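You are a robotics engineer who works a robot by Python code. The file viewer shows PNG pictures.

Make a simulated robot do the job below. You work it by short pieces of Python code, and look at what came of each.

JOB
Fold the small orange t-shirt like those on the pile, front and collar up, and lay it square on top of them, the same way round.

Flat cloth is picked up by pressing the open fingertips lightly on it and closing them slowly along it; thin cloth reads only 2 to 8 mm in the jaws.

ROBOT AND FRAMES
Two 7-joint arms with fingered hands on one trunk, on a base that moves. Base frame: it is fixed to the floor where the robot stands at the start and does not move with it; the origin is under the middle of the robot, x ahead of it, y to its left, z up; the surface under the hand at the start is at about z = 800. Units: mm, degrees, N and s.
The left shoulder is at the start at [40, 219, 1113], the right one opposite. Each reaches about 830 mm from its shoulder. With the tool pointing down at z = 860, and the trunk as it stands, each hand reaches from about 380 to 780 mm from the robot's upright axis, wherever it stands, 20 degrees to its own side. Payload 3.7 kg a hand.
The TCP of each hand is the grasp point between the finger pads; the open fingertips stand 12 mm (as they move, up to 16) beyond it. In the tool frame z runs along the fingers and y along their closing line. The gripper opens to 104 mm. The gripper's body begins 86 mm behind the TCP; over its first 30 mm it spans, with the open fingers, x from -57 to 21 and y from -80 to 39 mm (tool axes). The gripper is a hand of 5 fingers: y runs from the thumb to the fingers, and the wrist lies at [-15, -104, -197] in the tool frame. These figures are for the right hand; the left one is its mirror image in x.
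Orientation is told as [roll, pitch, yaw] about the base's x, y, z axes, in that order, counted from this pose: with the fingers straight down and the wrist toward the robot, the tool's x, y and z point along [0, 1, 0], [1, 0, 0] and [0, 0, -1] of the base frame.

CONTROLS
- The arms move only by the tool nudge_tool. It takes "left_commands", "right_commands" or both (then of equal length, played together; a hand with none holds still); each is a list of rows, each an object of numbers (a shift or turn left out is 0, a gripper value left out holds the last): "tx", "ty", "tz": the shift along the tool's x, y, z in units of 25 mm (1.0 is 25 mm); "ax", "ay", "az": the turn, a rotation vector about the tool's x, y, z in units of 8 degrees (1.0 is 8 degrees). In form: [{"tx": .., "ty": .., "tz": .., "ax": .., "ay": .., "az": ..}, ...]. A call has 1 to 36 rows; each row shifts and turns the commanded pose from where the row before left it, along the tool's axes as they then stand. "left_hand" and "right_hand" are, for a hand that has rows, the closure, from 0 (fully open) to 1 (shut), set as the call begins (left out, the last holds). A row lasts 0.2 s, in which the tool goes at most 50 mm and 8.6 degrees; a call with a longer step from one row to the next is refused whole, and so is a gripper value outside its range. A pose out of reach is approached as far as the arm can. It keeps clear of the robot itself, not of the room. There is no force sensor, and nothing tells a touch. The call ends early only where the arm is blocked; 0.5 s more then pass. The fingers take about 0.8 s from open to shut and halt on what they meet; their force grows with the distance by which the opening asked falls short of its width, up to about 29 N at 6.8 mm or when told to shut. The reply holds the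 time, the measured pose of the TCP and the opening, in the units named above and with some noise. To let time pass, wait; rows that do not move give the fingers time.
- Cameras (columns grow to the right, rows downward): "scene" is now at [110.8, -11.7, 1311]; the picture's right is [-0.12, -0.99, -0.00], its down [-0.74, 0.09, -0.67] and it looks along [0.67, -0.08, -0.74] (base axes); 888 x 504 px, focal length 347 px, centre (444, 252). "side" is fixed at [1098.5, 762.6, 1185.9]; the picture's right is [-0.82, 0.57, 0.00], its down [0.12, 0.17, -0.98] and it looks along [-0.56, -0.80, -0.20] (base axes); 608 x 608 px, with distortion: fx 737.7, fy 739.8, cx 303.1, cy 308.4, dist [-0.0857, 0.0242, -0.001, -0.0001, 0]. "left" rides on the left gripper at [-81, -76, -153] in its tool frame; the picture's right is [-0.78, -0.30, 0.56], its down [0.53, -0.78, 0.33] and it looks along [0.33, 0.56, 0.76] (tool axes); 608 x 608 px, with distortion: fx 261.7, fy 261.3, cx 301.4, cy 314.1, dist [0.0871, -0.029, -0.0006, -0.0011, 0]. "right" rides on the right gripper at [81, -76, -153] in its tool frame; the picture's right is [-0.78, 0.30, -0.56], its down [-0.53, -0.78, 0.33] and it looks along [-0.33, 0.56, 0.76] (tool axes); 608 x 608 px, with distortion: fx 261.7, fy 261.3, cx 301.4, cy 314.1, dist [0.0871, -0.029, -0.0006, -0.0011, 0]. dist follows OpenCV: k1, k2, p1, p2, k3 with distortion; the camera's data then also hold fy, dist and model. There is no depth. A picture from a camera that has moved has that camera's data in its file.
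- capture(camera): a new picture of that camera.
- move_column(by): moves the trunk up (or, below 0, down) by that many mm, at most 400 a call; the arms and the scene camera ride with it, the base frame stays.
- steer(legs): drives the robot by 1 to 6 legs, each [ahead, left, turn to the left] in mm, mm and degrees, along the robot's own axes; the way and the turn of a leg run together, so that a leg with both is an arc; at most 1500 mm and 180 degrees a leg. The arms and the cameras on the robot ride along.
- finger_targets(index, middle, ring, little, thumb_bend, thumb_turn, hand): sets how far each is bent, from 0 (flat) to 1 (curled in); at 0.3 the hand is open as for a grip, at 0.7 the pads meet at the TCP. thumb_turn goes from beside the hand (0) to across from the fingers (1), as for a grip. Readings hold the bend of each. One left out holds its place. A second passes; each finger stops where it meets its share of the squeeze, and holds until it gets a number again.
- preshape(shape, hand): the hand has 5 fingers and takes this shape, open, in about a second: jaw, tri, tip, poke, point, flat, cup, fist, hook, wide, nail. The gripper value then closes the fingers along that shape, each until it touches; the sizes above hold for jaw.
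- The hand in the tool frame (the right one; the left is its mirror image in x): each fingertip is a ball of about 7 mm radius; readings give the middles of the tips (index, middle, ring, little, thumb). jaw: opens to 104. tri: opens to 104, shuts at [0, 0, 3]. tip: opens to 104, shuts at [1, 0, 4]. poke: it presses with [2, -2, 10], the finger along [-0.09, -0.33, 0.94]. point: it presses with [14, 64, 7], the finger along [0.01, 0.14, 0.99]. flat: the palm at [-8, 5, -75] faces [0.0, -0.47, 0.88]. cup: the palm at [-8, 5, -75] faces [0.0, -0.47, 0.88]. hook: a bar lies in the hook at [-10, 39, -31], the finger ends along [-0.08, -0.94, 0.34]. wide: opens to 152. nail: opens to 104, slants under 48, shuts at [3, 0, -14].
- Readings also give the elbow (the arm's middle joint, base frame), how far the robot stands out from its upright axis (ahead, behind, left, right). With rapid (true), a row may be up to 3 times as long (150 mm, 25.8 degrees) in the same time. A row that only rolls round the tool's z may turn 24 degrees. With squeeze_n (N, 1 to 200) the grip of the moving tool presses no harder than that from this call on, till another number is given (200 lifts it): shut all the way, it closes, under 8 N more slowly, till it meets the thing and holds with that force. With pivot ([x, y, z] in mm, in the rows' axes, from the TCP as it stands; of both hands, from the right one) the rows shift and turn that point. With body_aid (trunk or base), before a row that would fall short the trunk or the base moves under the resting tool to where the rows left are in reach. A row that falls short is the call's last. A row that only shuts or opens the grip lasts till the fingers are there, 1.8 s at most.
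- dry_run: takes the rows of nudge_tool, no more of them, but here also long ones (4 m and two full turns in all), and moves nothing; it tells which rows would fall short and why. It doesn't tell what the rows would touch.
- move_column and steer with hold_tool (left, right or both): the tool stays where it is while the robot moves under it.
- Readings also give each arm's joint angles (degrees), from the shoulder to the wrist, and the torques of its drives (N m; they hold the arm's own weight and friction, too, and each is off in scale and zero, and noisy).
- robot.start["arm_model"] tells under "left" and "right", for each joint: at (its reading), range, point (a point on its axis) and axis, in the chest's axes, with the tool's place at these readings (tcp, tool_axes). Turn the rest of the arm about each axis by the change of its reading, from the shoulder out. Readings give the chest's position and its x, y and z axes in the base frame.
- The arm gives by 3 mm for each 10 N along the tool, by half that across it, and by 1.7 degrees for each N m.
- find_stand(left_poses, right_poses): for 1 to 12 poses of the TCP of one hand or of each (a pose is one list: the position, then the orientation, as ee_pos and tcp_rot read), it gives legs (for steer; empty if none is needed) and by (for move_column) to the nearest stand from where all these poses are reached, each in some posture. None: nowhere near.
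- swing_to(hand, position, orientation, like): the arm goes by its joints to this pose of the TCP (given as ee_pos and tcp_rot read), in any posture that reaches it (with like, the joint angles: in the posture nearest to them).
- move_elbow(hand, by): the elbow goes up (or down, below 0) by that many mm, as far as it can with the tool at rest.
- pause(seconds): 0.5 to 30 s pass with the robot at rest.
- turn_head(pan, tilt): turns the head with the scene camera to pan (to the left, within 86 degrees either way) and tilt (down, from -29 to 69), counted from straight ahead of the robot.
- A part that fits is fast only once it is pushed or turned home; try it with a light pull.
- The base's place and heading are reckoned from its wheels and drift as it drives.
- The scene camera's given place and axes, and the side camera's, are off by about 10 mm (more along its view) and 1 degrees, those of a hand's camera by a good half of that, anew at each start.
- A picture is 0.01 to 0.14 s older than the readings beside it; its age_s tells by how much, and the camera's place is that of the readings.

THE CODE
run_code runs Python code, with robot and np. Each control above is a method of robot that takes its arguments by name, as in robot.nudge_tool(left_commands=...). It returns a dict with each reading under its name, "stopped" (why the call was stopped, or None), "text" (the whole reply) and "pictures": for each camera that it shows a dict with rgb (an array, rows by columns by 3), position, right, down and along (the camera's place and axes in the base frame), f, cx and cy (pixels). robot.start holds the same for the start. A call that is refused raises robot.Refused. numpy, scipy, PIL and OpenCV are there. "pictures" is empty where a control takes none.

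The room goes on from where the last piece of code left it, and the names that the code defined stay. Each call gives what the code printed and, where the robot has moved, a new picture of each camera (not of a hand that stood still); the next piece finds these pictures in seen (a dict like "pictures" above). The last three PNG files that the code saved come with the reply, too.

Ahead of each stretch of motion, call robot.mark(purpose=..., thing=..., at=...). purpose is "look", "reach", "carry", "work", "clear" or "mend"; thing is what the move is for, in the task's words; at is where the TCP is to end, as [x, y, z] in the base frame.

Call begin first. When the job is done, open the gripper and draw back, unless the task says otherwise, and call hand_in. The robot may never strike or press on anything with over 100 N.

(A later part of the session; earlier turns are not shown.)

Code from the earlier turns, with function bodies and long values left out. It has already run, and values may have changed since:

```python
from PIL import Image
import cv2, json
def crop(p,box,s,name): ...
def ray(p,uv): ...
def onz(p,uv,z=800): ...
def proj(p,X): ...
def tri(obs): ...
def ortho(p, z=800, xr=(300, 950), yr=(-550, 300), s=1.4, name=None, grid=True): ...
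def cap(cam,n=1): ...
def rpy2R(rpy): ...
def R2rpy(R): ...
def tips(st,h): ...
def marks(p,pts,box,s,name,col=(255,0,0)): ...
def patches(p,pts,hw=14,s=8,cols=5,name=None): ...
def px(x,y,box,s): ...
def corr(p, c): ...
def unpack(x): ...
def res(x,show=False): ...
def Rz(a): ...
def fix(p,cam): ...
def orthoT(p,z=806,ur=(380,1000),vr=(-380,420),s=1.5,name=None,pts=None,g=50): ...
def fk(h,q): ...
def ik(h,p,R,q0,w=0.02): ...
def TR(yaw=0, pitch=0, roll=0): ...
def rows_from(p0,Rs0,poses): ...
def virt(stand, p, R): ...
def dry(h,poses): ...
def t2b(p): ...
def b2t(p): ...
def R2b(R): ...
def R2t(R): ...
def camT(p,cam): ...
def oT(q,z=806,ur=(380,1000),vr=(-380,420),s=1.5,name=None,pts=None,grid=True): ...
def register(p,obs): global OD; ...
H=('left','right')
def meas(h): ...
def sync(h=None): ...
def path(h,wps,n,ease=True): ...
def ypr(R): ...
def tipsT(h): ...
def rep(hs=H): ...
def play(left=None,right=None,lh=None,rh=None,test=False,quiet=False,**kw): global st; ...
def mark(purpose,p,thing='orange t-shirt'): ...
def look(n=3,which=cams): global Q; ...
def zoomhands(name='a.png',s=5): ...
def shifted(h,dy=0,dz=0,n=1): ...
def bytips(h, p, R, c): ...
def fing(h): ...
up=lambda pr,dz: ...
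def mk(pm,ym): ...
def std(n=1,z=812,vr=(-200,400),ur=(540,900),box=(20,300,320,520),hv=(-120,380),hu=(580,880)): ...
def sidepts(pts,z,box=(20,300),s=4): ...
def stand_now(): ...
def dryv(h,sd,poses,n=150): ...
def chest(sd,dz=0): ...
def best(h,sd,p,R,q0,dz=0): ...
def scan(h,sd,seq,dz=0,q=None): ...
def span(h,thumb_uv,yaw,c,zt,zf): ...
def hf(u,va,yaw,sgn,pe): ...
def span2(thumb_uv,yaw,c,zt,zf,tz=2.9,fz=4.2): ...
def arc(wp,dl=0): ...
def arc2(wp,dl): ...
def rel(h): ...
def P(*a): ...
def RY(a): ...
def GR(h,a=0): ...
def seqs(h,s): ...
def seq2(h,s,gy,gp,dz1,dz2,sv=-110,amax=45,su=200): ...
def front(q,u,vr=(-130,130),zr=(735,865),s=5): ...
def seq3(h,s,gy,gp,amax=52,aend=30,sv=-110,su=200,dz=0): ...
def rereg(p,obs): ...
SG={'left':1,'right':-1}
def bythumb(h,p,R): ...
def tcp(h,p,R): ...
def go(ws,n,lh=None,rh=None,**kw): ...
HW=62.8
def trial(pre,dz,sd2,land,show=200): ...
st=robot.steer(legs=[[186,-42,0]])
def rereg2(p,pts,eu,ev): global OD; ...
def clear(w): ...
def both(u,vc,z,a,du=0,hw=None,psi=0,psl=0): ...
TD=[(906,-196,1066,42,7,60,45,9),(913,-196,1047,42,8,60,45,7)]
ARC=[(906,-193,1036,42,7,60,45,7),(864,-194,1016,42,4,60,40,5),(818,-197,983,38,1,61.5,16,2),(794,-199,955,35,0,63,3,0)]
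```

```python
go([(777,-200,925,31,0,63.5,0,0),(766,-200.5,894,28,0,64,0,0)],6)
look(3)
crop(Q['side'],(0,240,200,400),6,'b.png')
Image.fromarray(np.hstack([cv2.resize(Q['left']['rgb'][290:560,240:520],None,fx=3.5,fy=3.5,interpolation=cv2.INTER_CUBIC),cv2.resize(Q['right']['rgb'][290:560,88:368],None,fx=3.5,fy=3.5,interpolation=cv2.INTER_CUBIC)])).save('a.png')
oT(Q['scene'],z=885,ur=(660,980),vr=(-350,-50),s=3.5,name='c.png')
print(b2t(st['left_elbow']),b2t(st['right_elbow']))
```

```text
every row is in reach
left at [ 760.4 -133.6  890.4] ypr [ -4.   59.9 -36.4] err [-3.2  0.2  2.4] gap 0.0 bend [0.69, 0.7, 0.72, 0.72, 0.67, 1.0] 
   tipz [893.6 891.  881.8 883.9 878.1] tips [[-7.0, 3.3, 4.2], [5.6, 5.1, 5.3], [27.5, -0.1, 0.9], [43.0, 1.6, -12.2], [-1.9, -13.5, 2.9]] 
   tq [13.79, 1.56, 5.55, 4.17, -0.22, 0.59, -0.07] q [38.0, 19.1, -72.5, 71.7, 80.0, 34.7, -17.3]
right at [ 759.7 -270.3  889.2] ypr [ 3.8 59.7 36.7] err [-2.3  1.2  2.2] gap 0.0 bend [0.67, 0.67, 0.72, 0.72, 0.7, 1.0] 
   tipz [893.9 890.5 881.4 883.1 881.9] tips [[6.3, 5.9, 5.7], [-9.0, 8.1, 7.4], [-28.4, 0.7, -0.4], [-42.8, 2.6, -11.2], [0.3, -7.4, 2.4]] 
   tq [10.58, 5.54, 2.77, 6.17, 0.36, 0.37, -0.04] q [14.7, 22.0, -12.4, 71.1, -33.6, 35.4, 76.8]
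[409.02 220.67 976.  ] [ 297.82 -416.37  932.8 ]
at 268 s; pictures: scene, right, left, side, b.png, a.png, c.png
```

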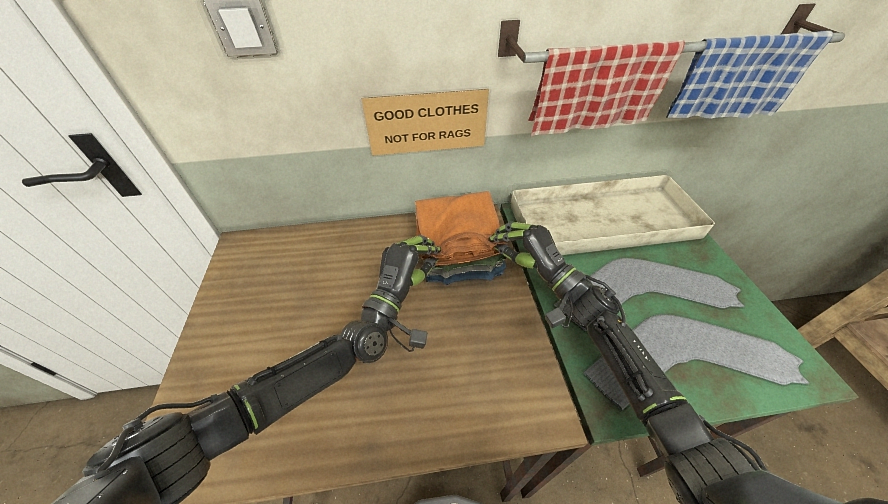

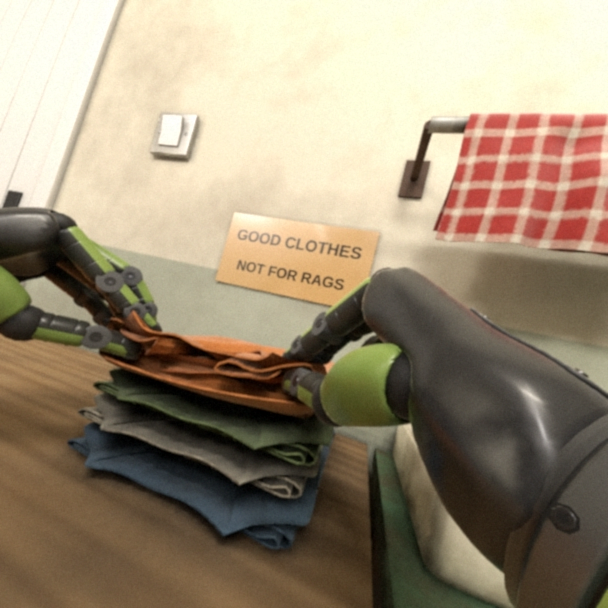

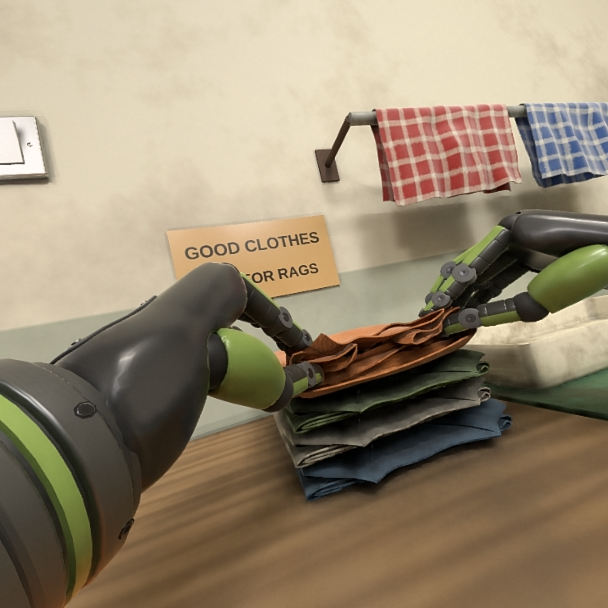

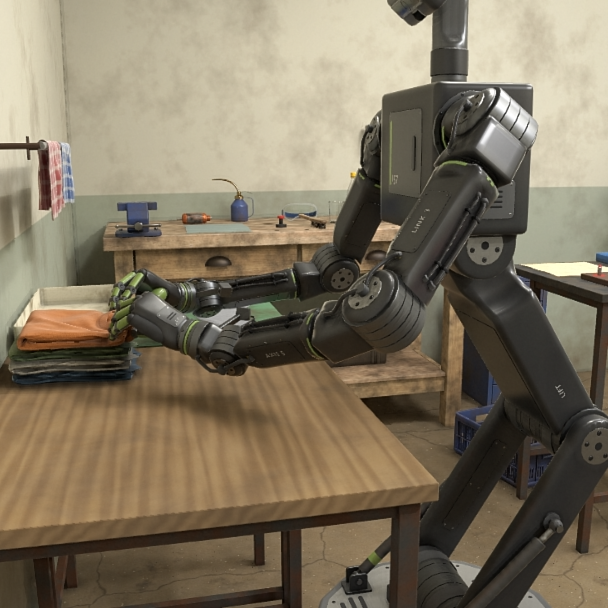

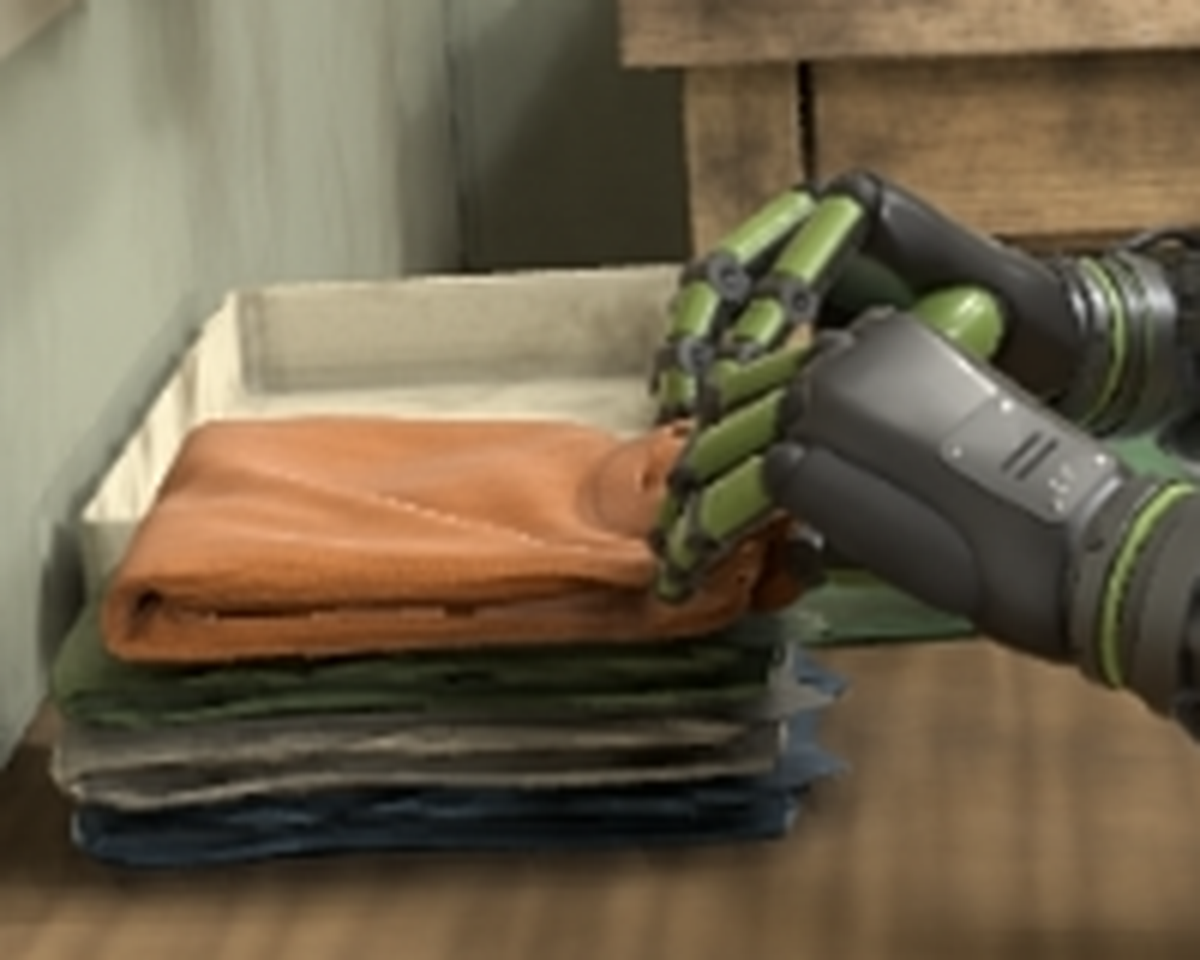

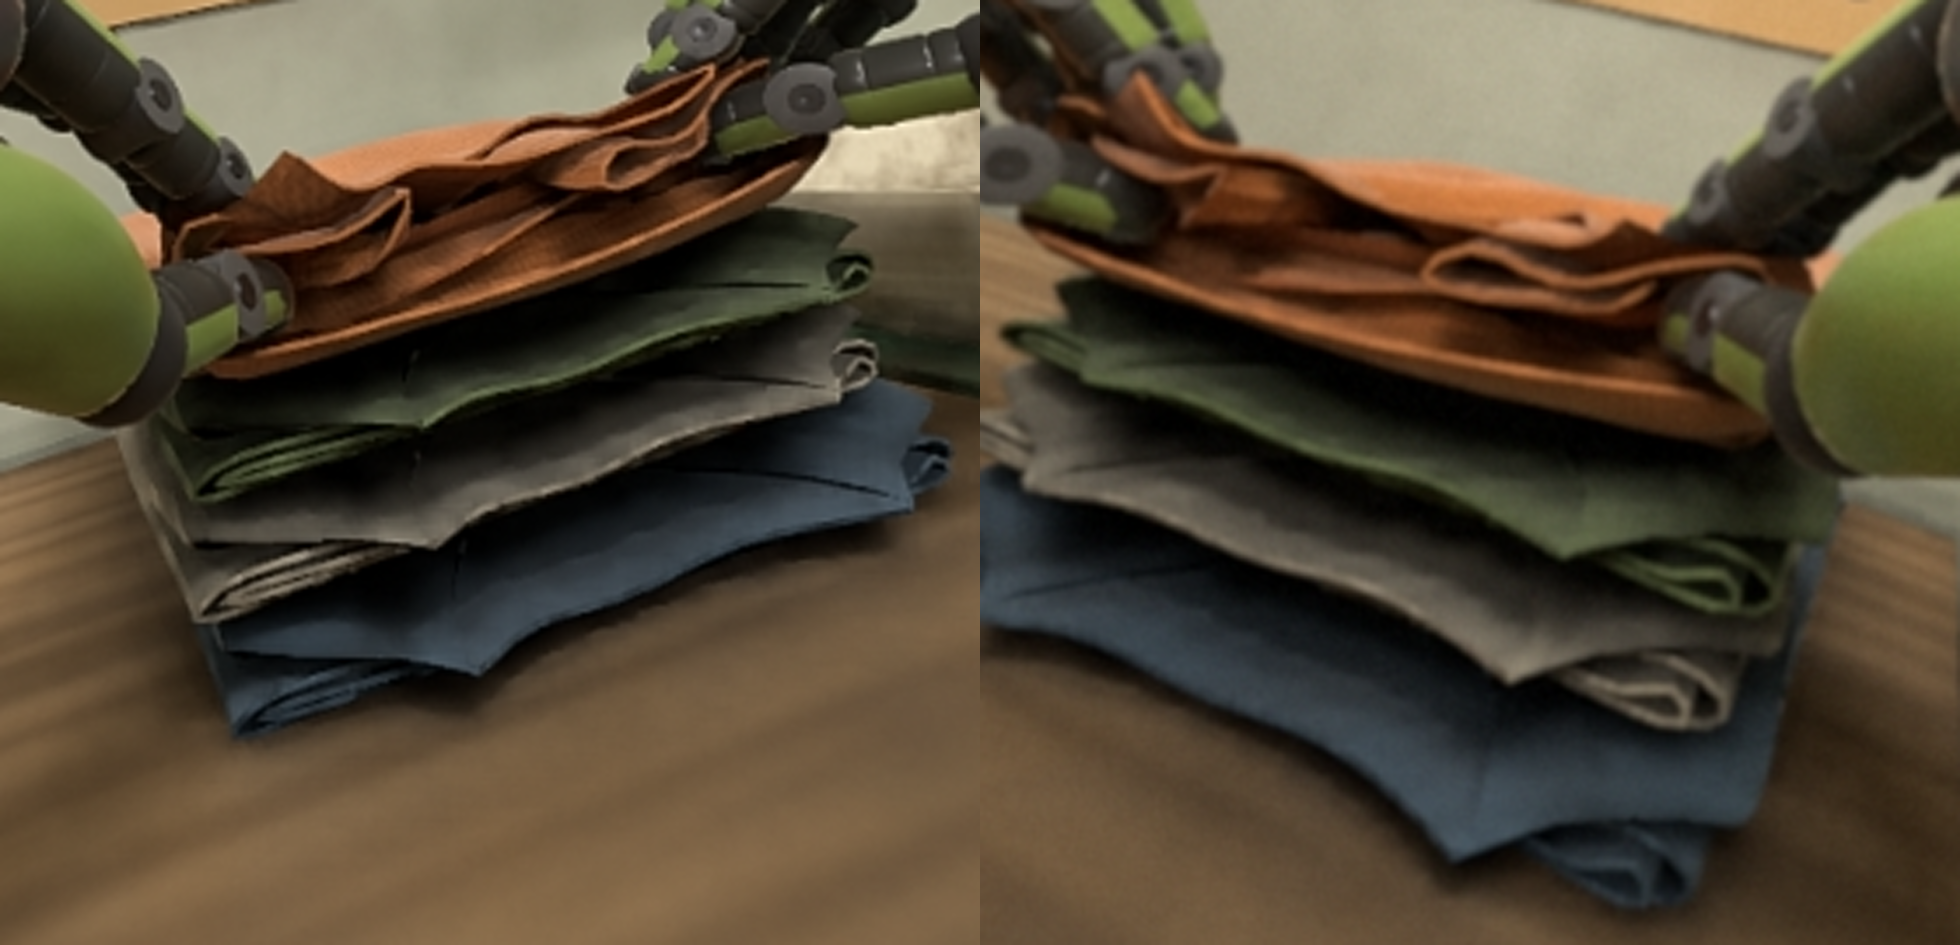

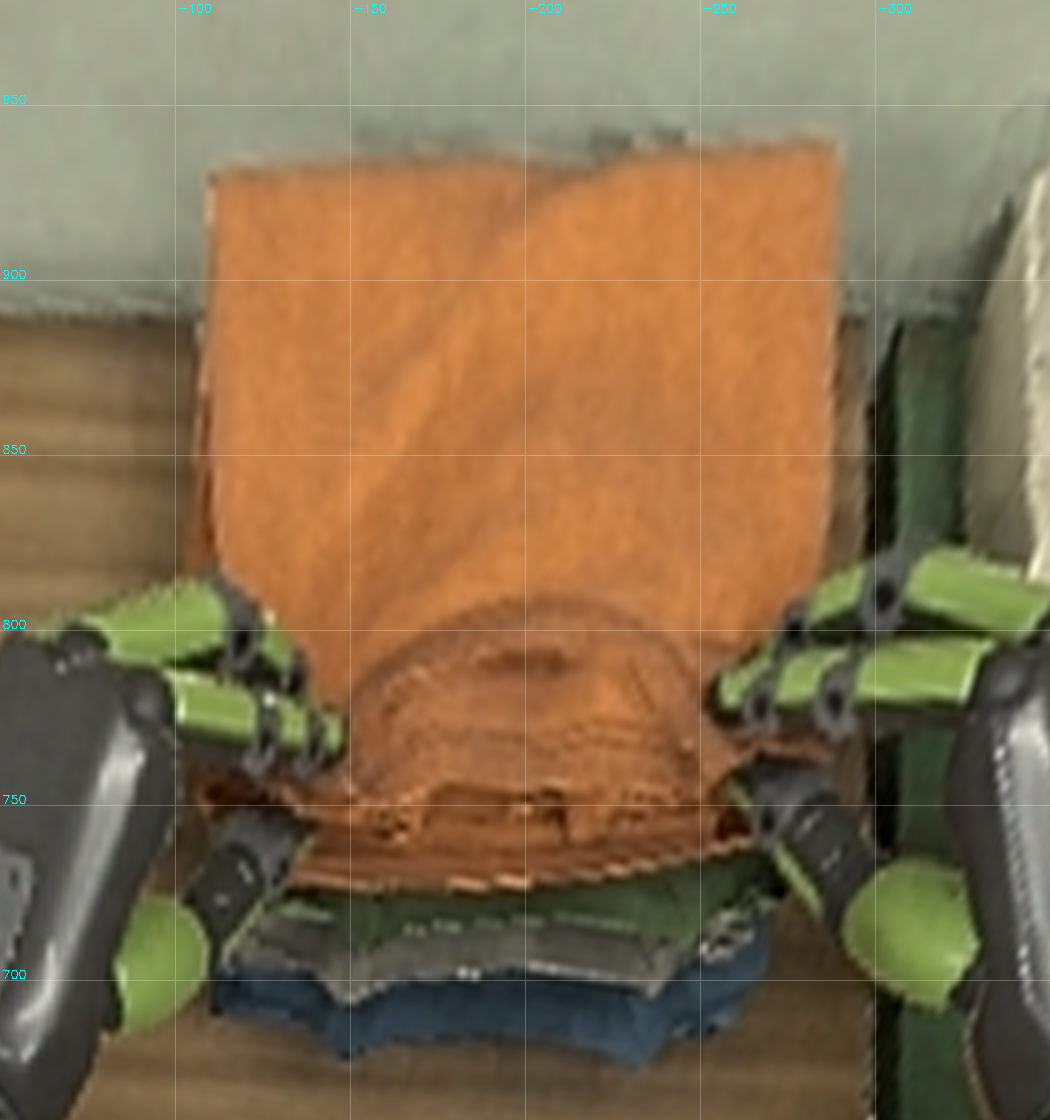

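```python
mark('clear',(680,-200,925))
ws=[(767,-200.5,898,28,0,64),(768,-200.5,904,29,0,64),(764,-200.5,906,30,0,64.5),(752,-200.5,907,31,0,66),(732,-200.5,909,32,0,70),(708,-200.5,914,33,0,76),(688,-200.5,922,34,0,82),(678,-200.5,928,35,0,85)]
W=[both(*w) for w in ws]
L=[w['left'] for w in W];R=[w['right'] for w in W]
if play(L,R,test=True): play(L,R,lh=0.55,rh=0.55)
look(4)
crop(Q['side'],(0,260,200,400),6,'b.png')
Image.fromarray(np.hstack([cv2.resize(Q['left']['rgb'][290:560,240:520],None,fx=3.5,fy=3.5,interpolation=cv2.INTER_CUBIC),cv2.resize(Q['right']['rgb'][290:560,88:368],None,fx=3.5,fy=3.5,interpolation=cv2.INTER_CUBIC)])).save('a.png')
oT(Q['scene'],z=885,ur=(660,980),vr=(-350,-50),s=3.5,name='c.png')
```

```text
every row is in reach
left at [ 672.8 -112.3  923.7] ypr [ -3.3  53.1 -36.9] err [-2.8  0.5  1.7] gap 47.3 bend [0.52, 0.52, 0.52, 0.52, 0.52, 1.0] 
   tipz [948.4 943.2 938.6 940.5 898. ] tips [[-6.7, 30.3, 4.1], [10.0, 30.8, 3.2], [28.0, 31.1, -0.3], [42.1, 33.0, -11.7], [-0.3, -30.4, 3.2]] 
   tq [11.44, 1.81, 5.79, 4.97, -0.68, 0.22, 0.03] q [26.0, 30.3, -64.8, 102.0, 109.3, 30.7, -52.4]
right at [ 671.7 -291.1  922.4] ypr [ 3.4 52.7 37.4] err [-2.3  1.4  1.4] gap 47.3 bend [0.52, 0.52, 0.52, 0.52, 0.5, 1.0] 
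   tipz [947.  940.1 935.7 938.7 896.3] tips [[6.2, 30.3, 3.8], [-11.4, 30.1, 4.3], [-27.4, 30.4, 1.6], [-42.1, 32.7, -12.0], [1.2, -31.3, 3.5]] 
   tq [7.34, 6.81, 4.29, 5.12, 0.29, 0.57, -0.05] q [-2.4, 37.6, -12.1, 98.8, -30.5, 20.4, 88.7]
at 270 s; pictures: scene, right, left, side, b.png, a.png, c.png
```

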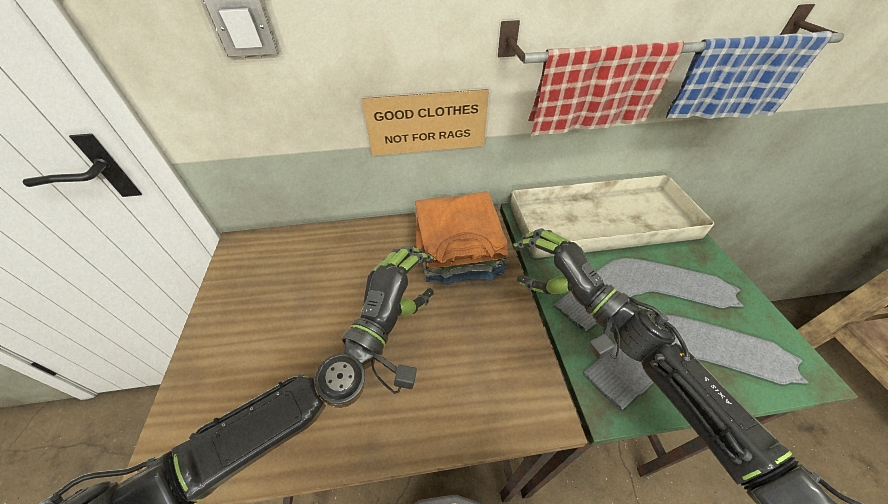

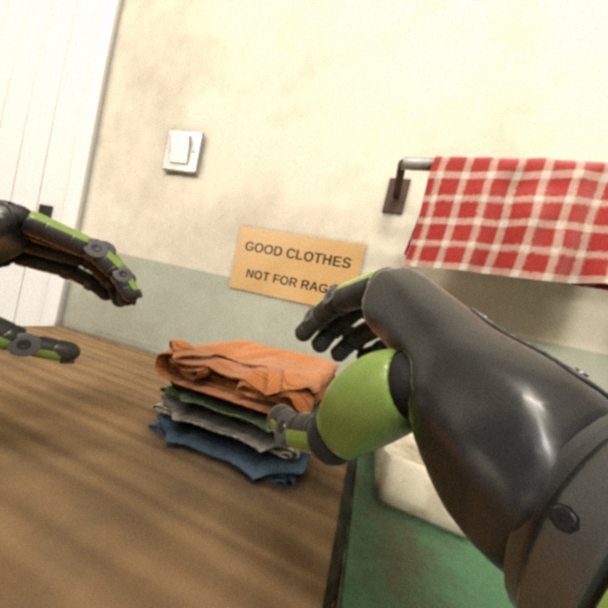

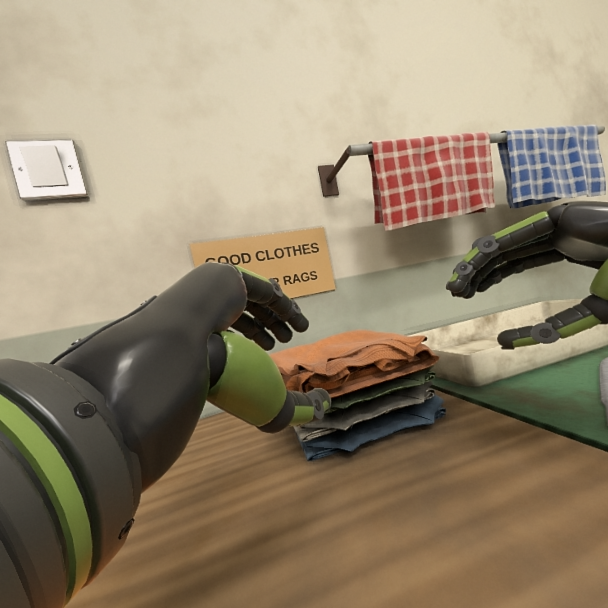

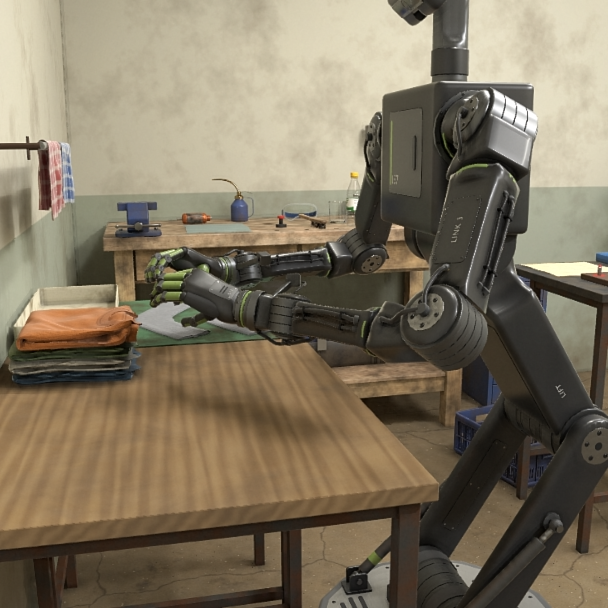

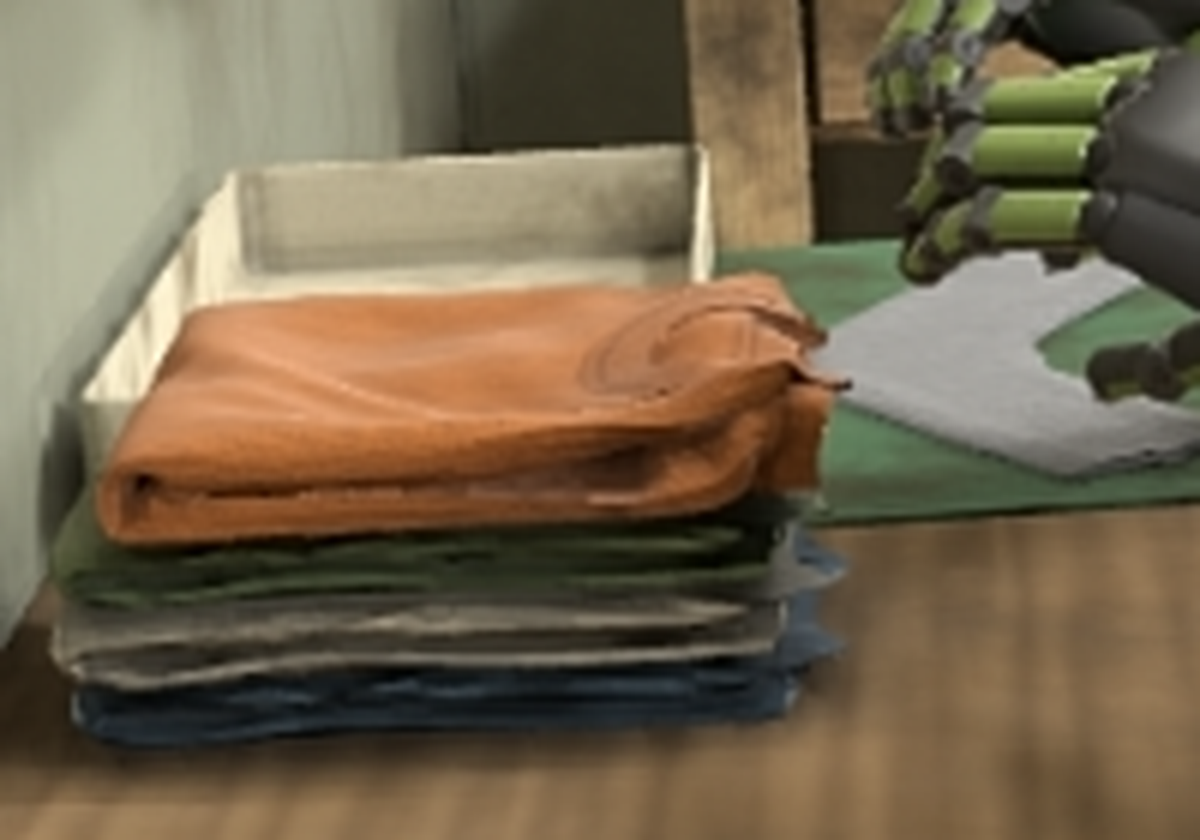

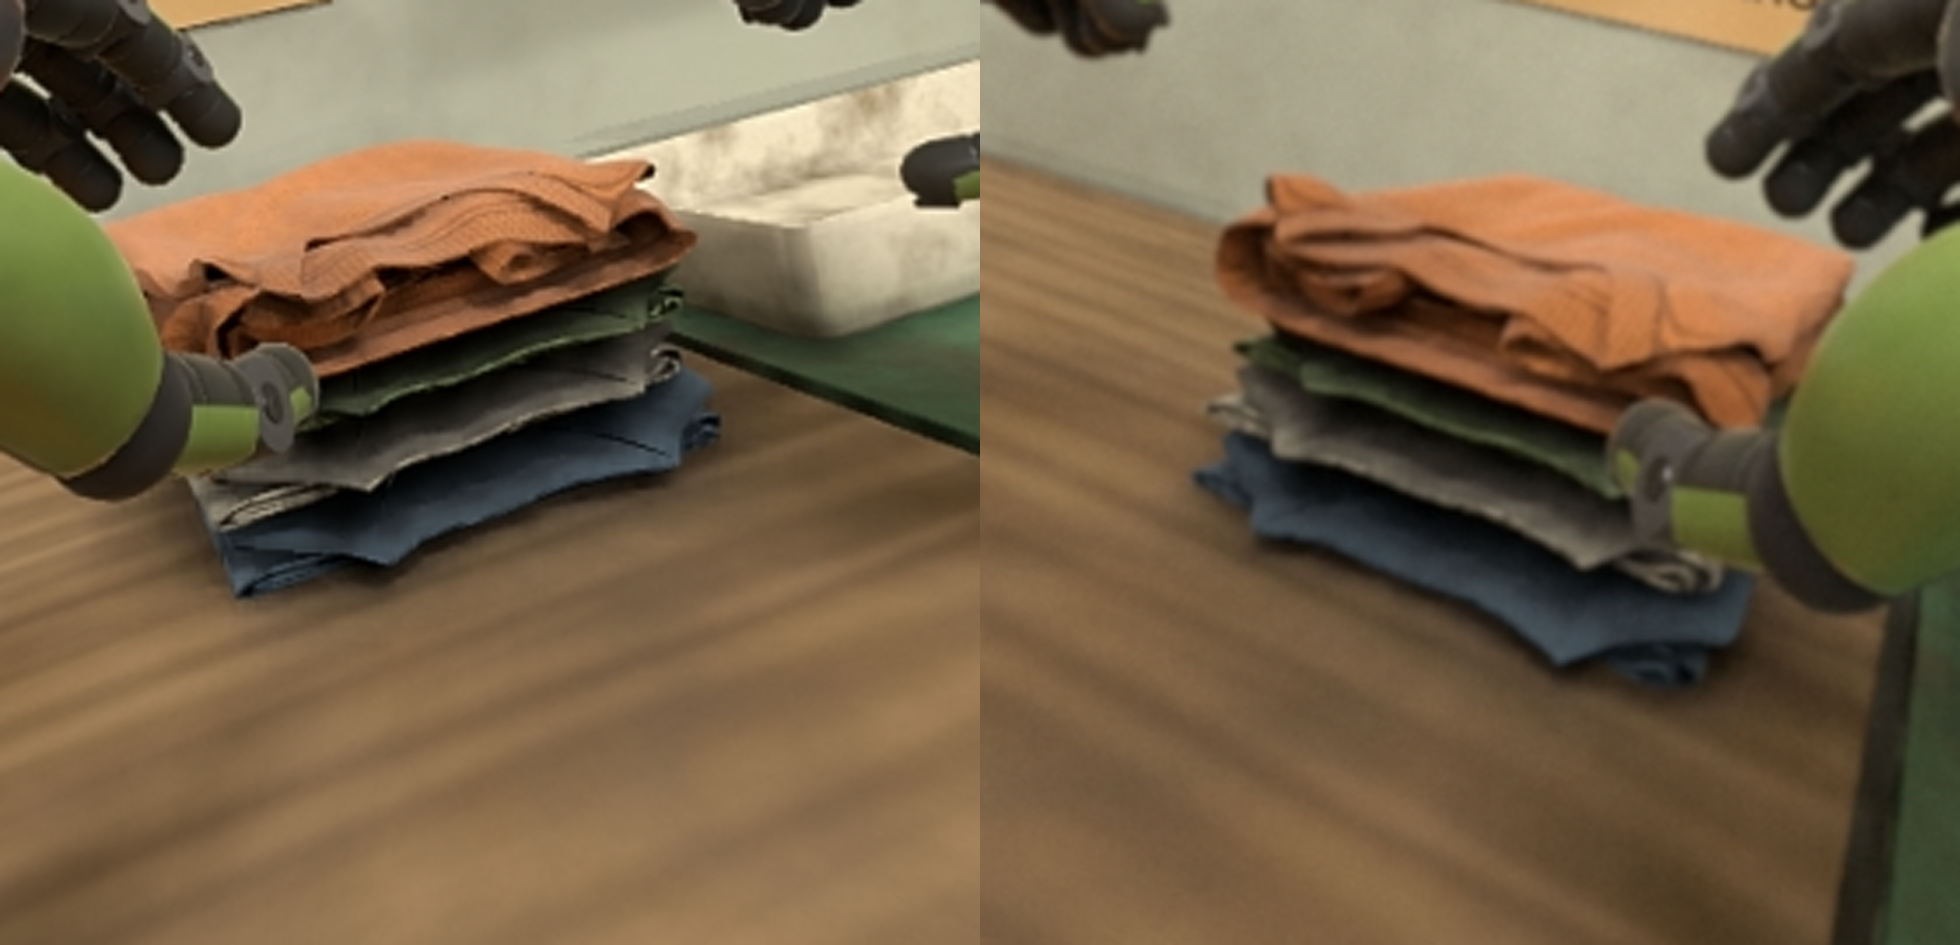

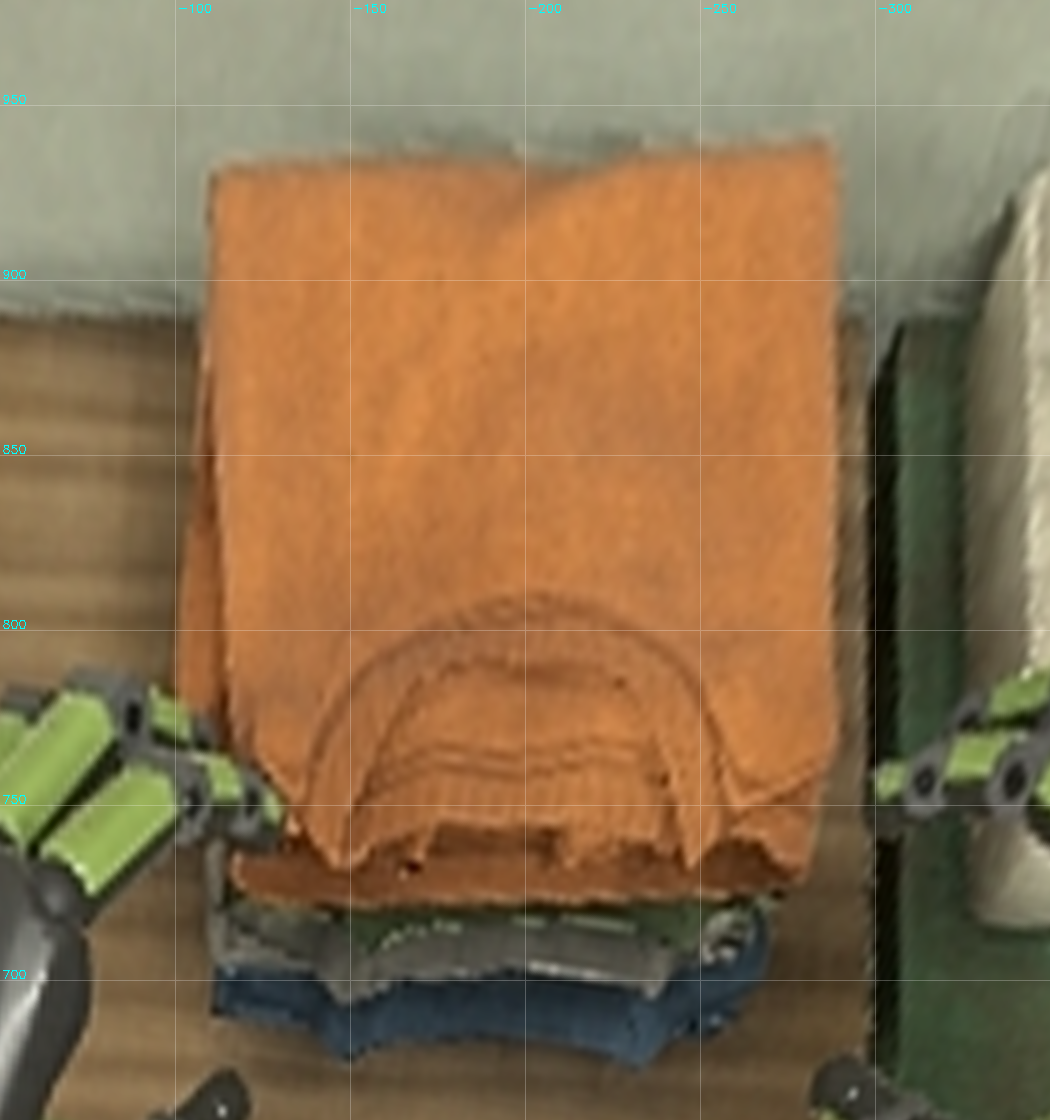

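```python
def front(q,u,vr=(-130,130),zr=(735,865),s=5):
    v=np.linspace(vr[1],vr[0],int((vr[1]-vr[0])*s)); z=np.linspace(zr[1],zr[0],int((zr[1]-zr[0])*s))
    V,Z=np.meshgrid(v,z); pts=np.stack([np.full(V.size,u),V.ravel(),Z.ravel()],1)
    uv=proj(q,pts).reshape(*V.shape,2).astype(np.float32)
    im=cv2.remap(q['rgb'],uv[...,0],uv[...,1],cv2.INTER_CUBIC)
    im=np.clip((im/255.)**0.7*255,0,255).astype(np.uint8)
    for a in range(-400,400,20):
        if vr[0]<a<vr[1]:
            x=int((vr[1]-a)*s); cv2.line(im,(x,0),(x,8),(0,255,255),1); cv2.putText(im,str(a),(x-10,22),0,0.45,(0,255,255),1)
    for a in range(700,1200,20):
        if zr[0]<a<zr[1]:
            y=int((zr[1]-a)*s); cv2.line(im,(0,y),(8,y),(0,255,255),1); cv2.putText(im,str(a),(10,y+4),0,0.45,(0,255,255),1)
    return im
def sidev(q,v,ur=(690,980),zr=(790,930),s=5):
    u=np.linspace(ur[1],ur[0],int((ur[1]-ur[0])*s)); z=np.linspace(zr[1],zr[0],int((zr[1]-zr[0])*s))
    U,Z=np.meshgrid(u,z); pts=np.stack([U.ravel(),np.full(U.size,v),Z.ravel()],1)
    uv=proj(q,pts).reshape(*U.shape,2).astype(np.float32)
    im=cv2.remap(q['rgb'],uv[...,0],uv[...,1],cv2.INTER_CUBIC)
    for a in range(700,1000,20):
        if ur[0]<a<ur[1]:
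            x=int((ur[1]-a)*s); cv2.line(im,(x,0),(x,8),(0,255,255),1); cv2.putText(im,str(a),(x-10,22),0,0.45,(0,255,255),1)
    for a in range(700,1200,20):
        if zr[0]<a<zr[1]:
            y=int((zr[1]-a)*s); cv2.line(im,(0,y),(im.shape[1],y),(0,255,255),1); cv2.putText(im,str(a),(10,y-4),0,0.45,(0,255,255),1)
    return im
Image.fromarray(np.vstack([front(Q['left'],738,(-320,-70),(790,925)),front(Q['right'],738,(-320,-70),(790,925))])).save('a.png')
Image.fromarray(sidev(Q['side'],-114)).save('b.png')
```

```text
at 270 s; pictures: a.png, b.png
```

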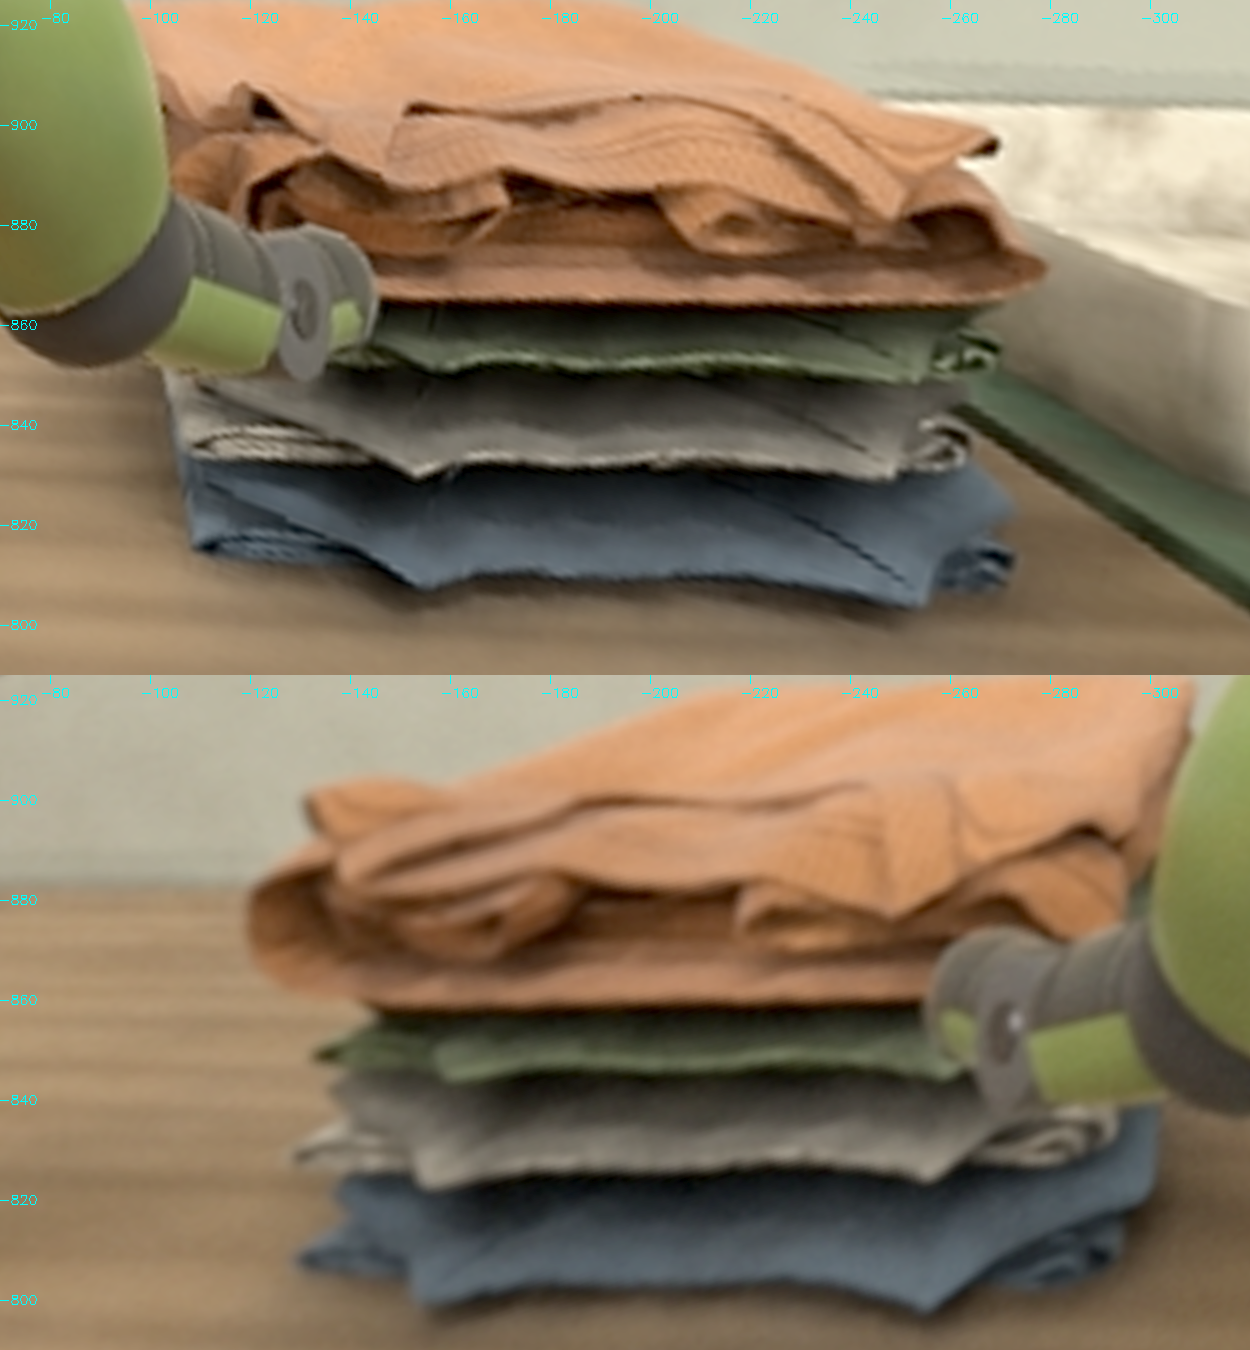

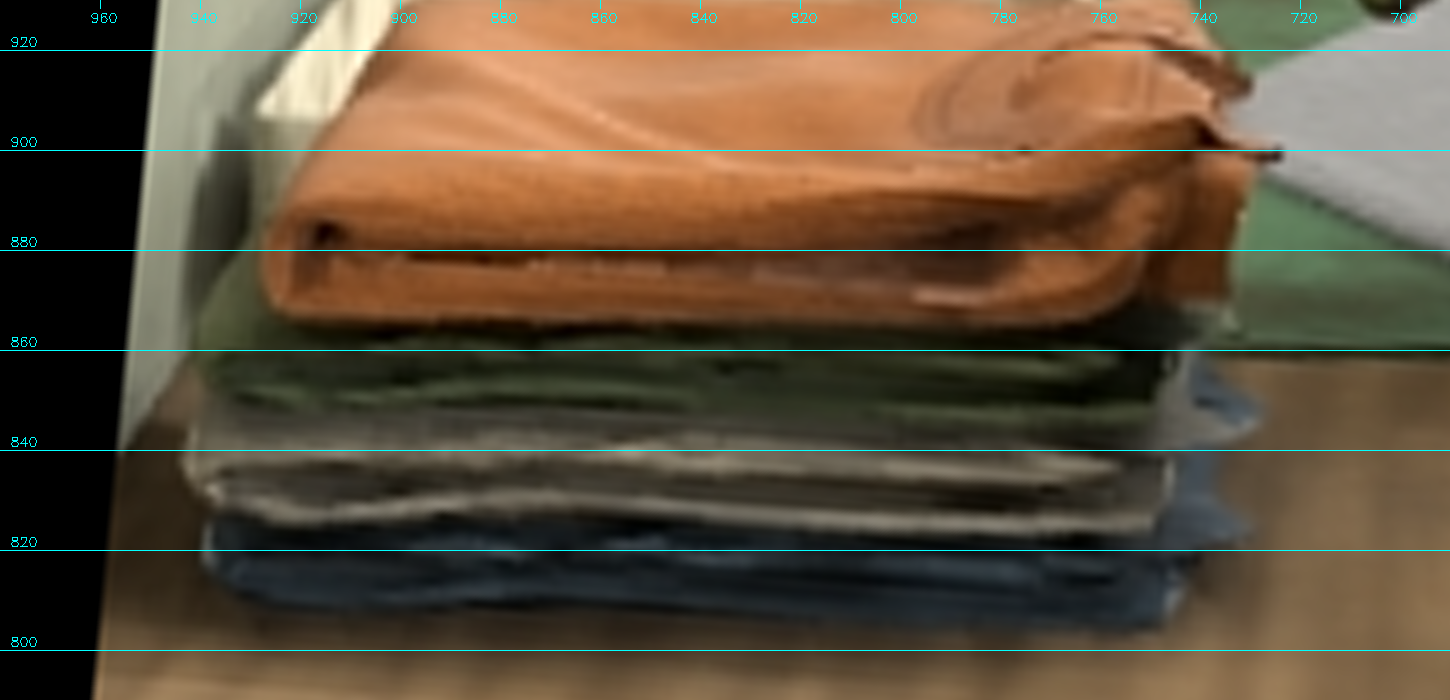

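```python
mark('work',(740,-198,900))
for h in H: st=robot.preshape(shape='flat',hand=h)
rep()
n=P(0,-0.47,0.88)
for h in H: print(h,[round(float((P(*t)-P(8 if h=='left' else -8,5,-75))@n),1) for t in st[h+'_fingertips']])
look(2)
crop(Q['side'],(60,210,320,370),4.5,'b.png')
```

```text
left at [ 672.6 -112.5  923.9] ypr [ -3.3  53.1 -37. ] err [-3.   0.3  1.9] gap 0.0 bend [0.0, 0.0, 0.0, 0.0, 0.7, 0.0] 
   tipz [1016.8 1014.1 1001.8  981.9 1005.9] tips [[-12.6, 96.1, -24.0], [10.4, 106.0, -19.2], [33.0, 97.9, -24.1], [54.6, 75.3, -36.6], [-40.2, 56.3, -46.9]] 
   tq [11.49, 2.35, 5.74, 5.19, -0.61, 0.3, -0.03] q [26.0, 30.3, -64.8, 102.0, 109.1, 30.7, -52.3]
right at [ 671.5 -290.7  923.6] ypr [ 3.4 52.8 37.4] err [-2.5  1.8  2.6] gap 95.9 bend [0.05, 0.05, 0.03, 0.06, 0.73, 0.07] 
   tipz [1010.2 1004.7  997.   977.1 1005.5] tips [[11.3, 91.6, -19.8], [-11.2, 99.0, -13.2], [-32.0, 94.4, -20.8], [-53.9, 72.8, -31.8], [46.4, 53.6, -46.2]] 
   tq [6.4, 6.8, 4.46, 5.17, 0.29, 0.36, -0.03] q [-2.4, 37.7, -12.1, 98.9, -30.5, 20.3, 88.7]
left [2.1, 1.6, 1.1, 0.8, 0.6]
right [7.9, 10.2, 5.7, 6.2, 2.5]
at 272 s; pictures: scene, right, left, side, b.png
```

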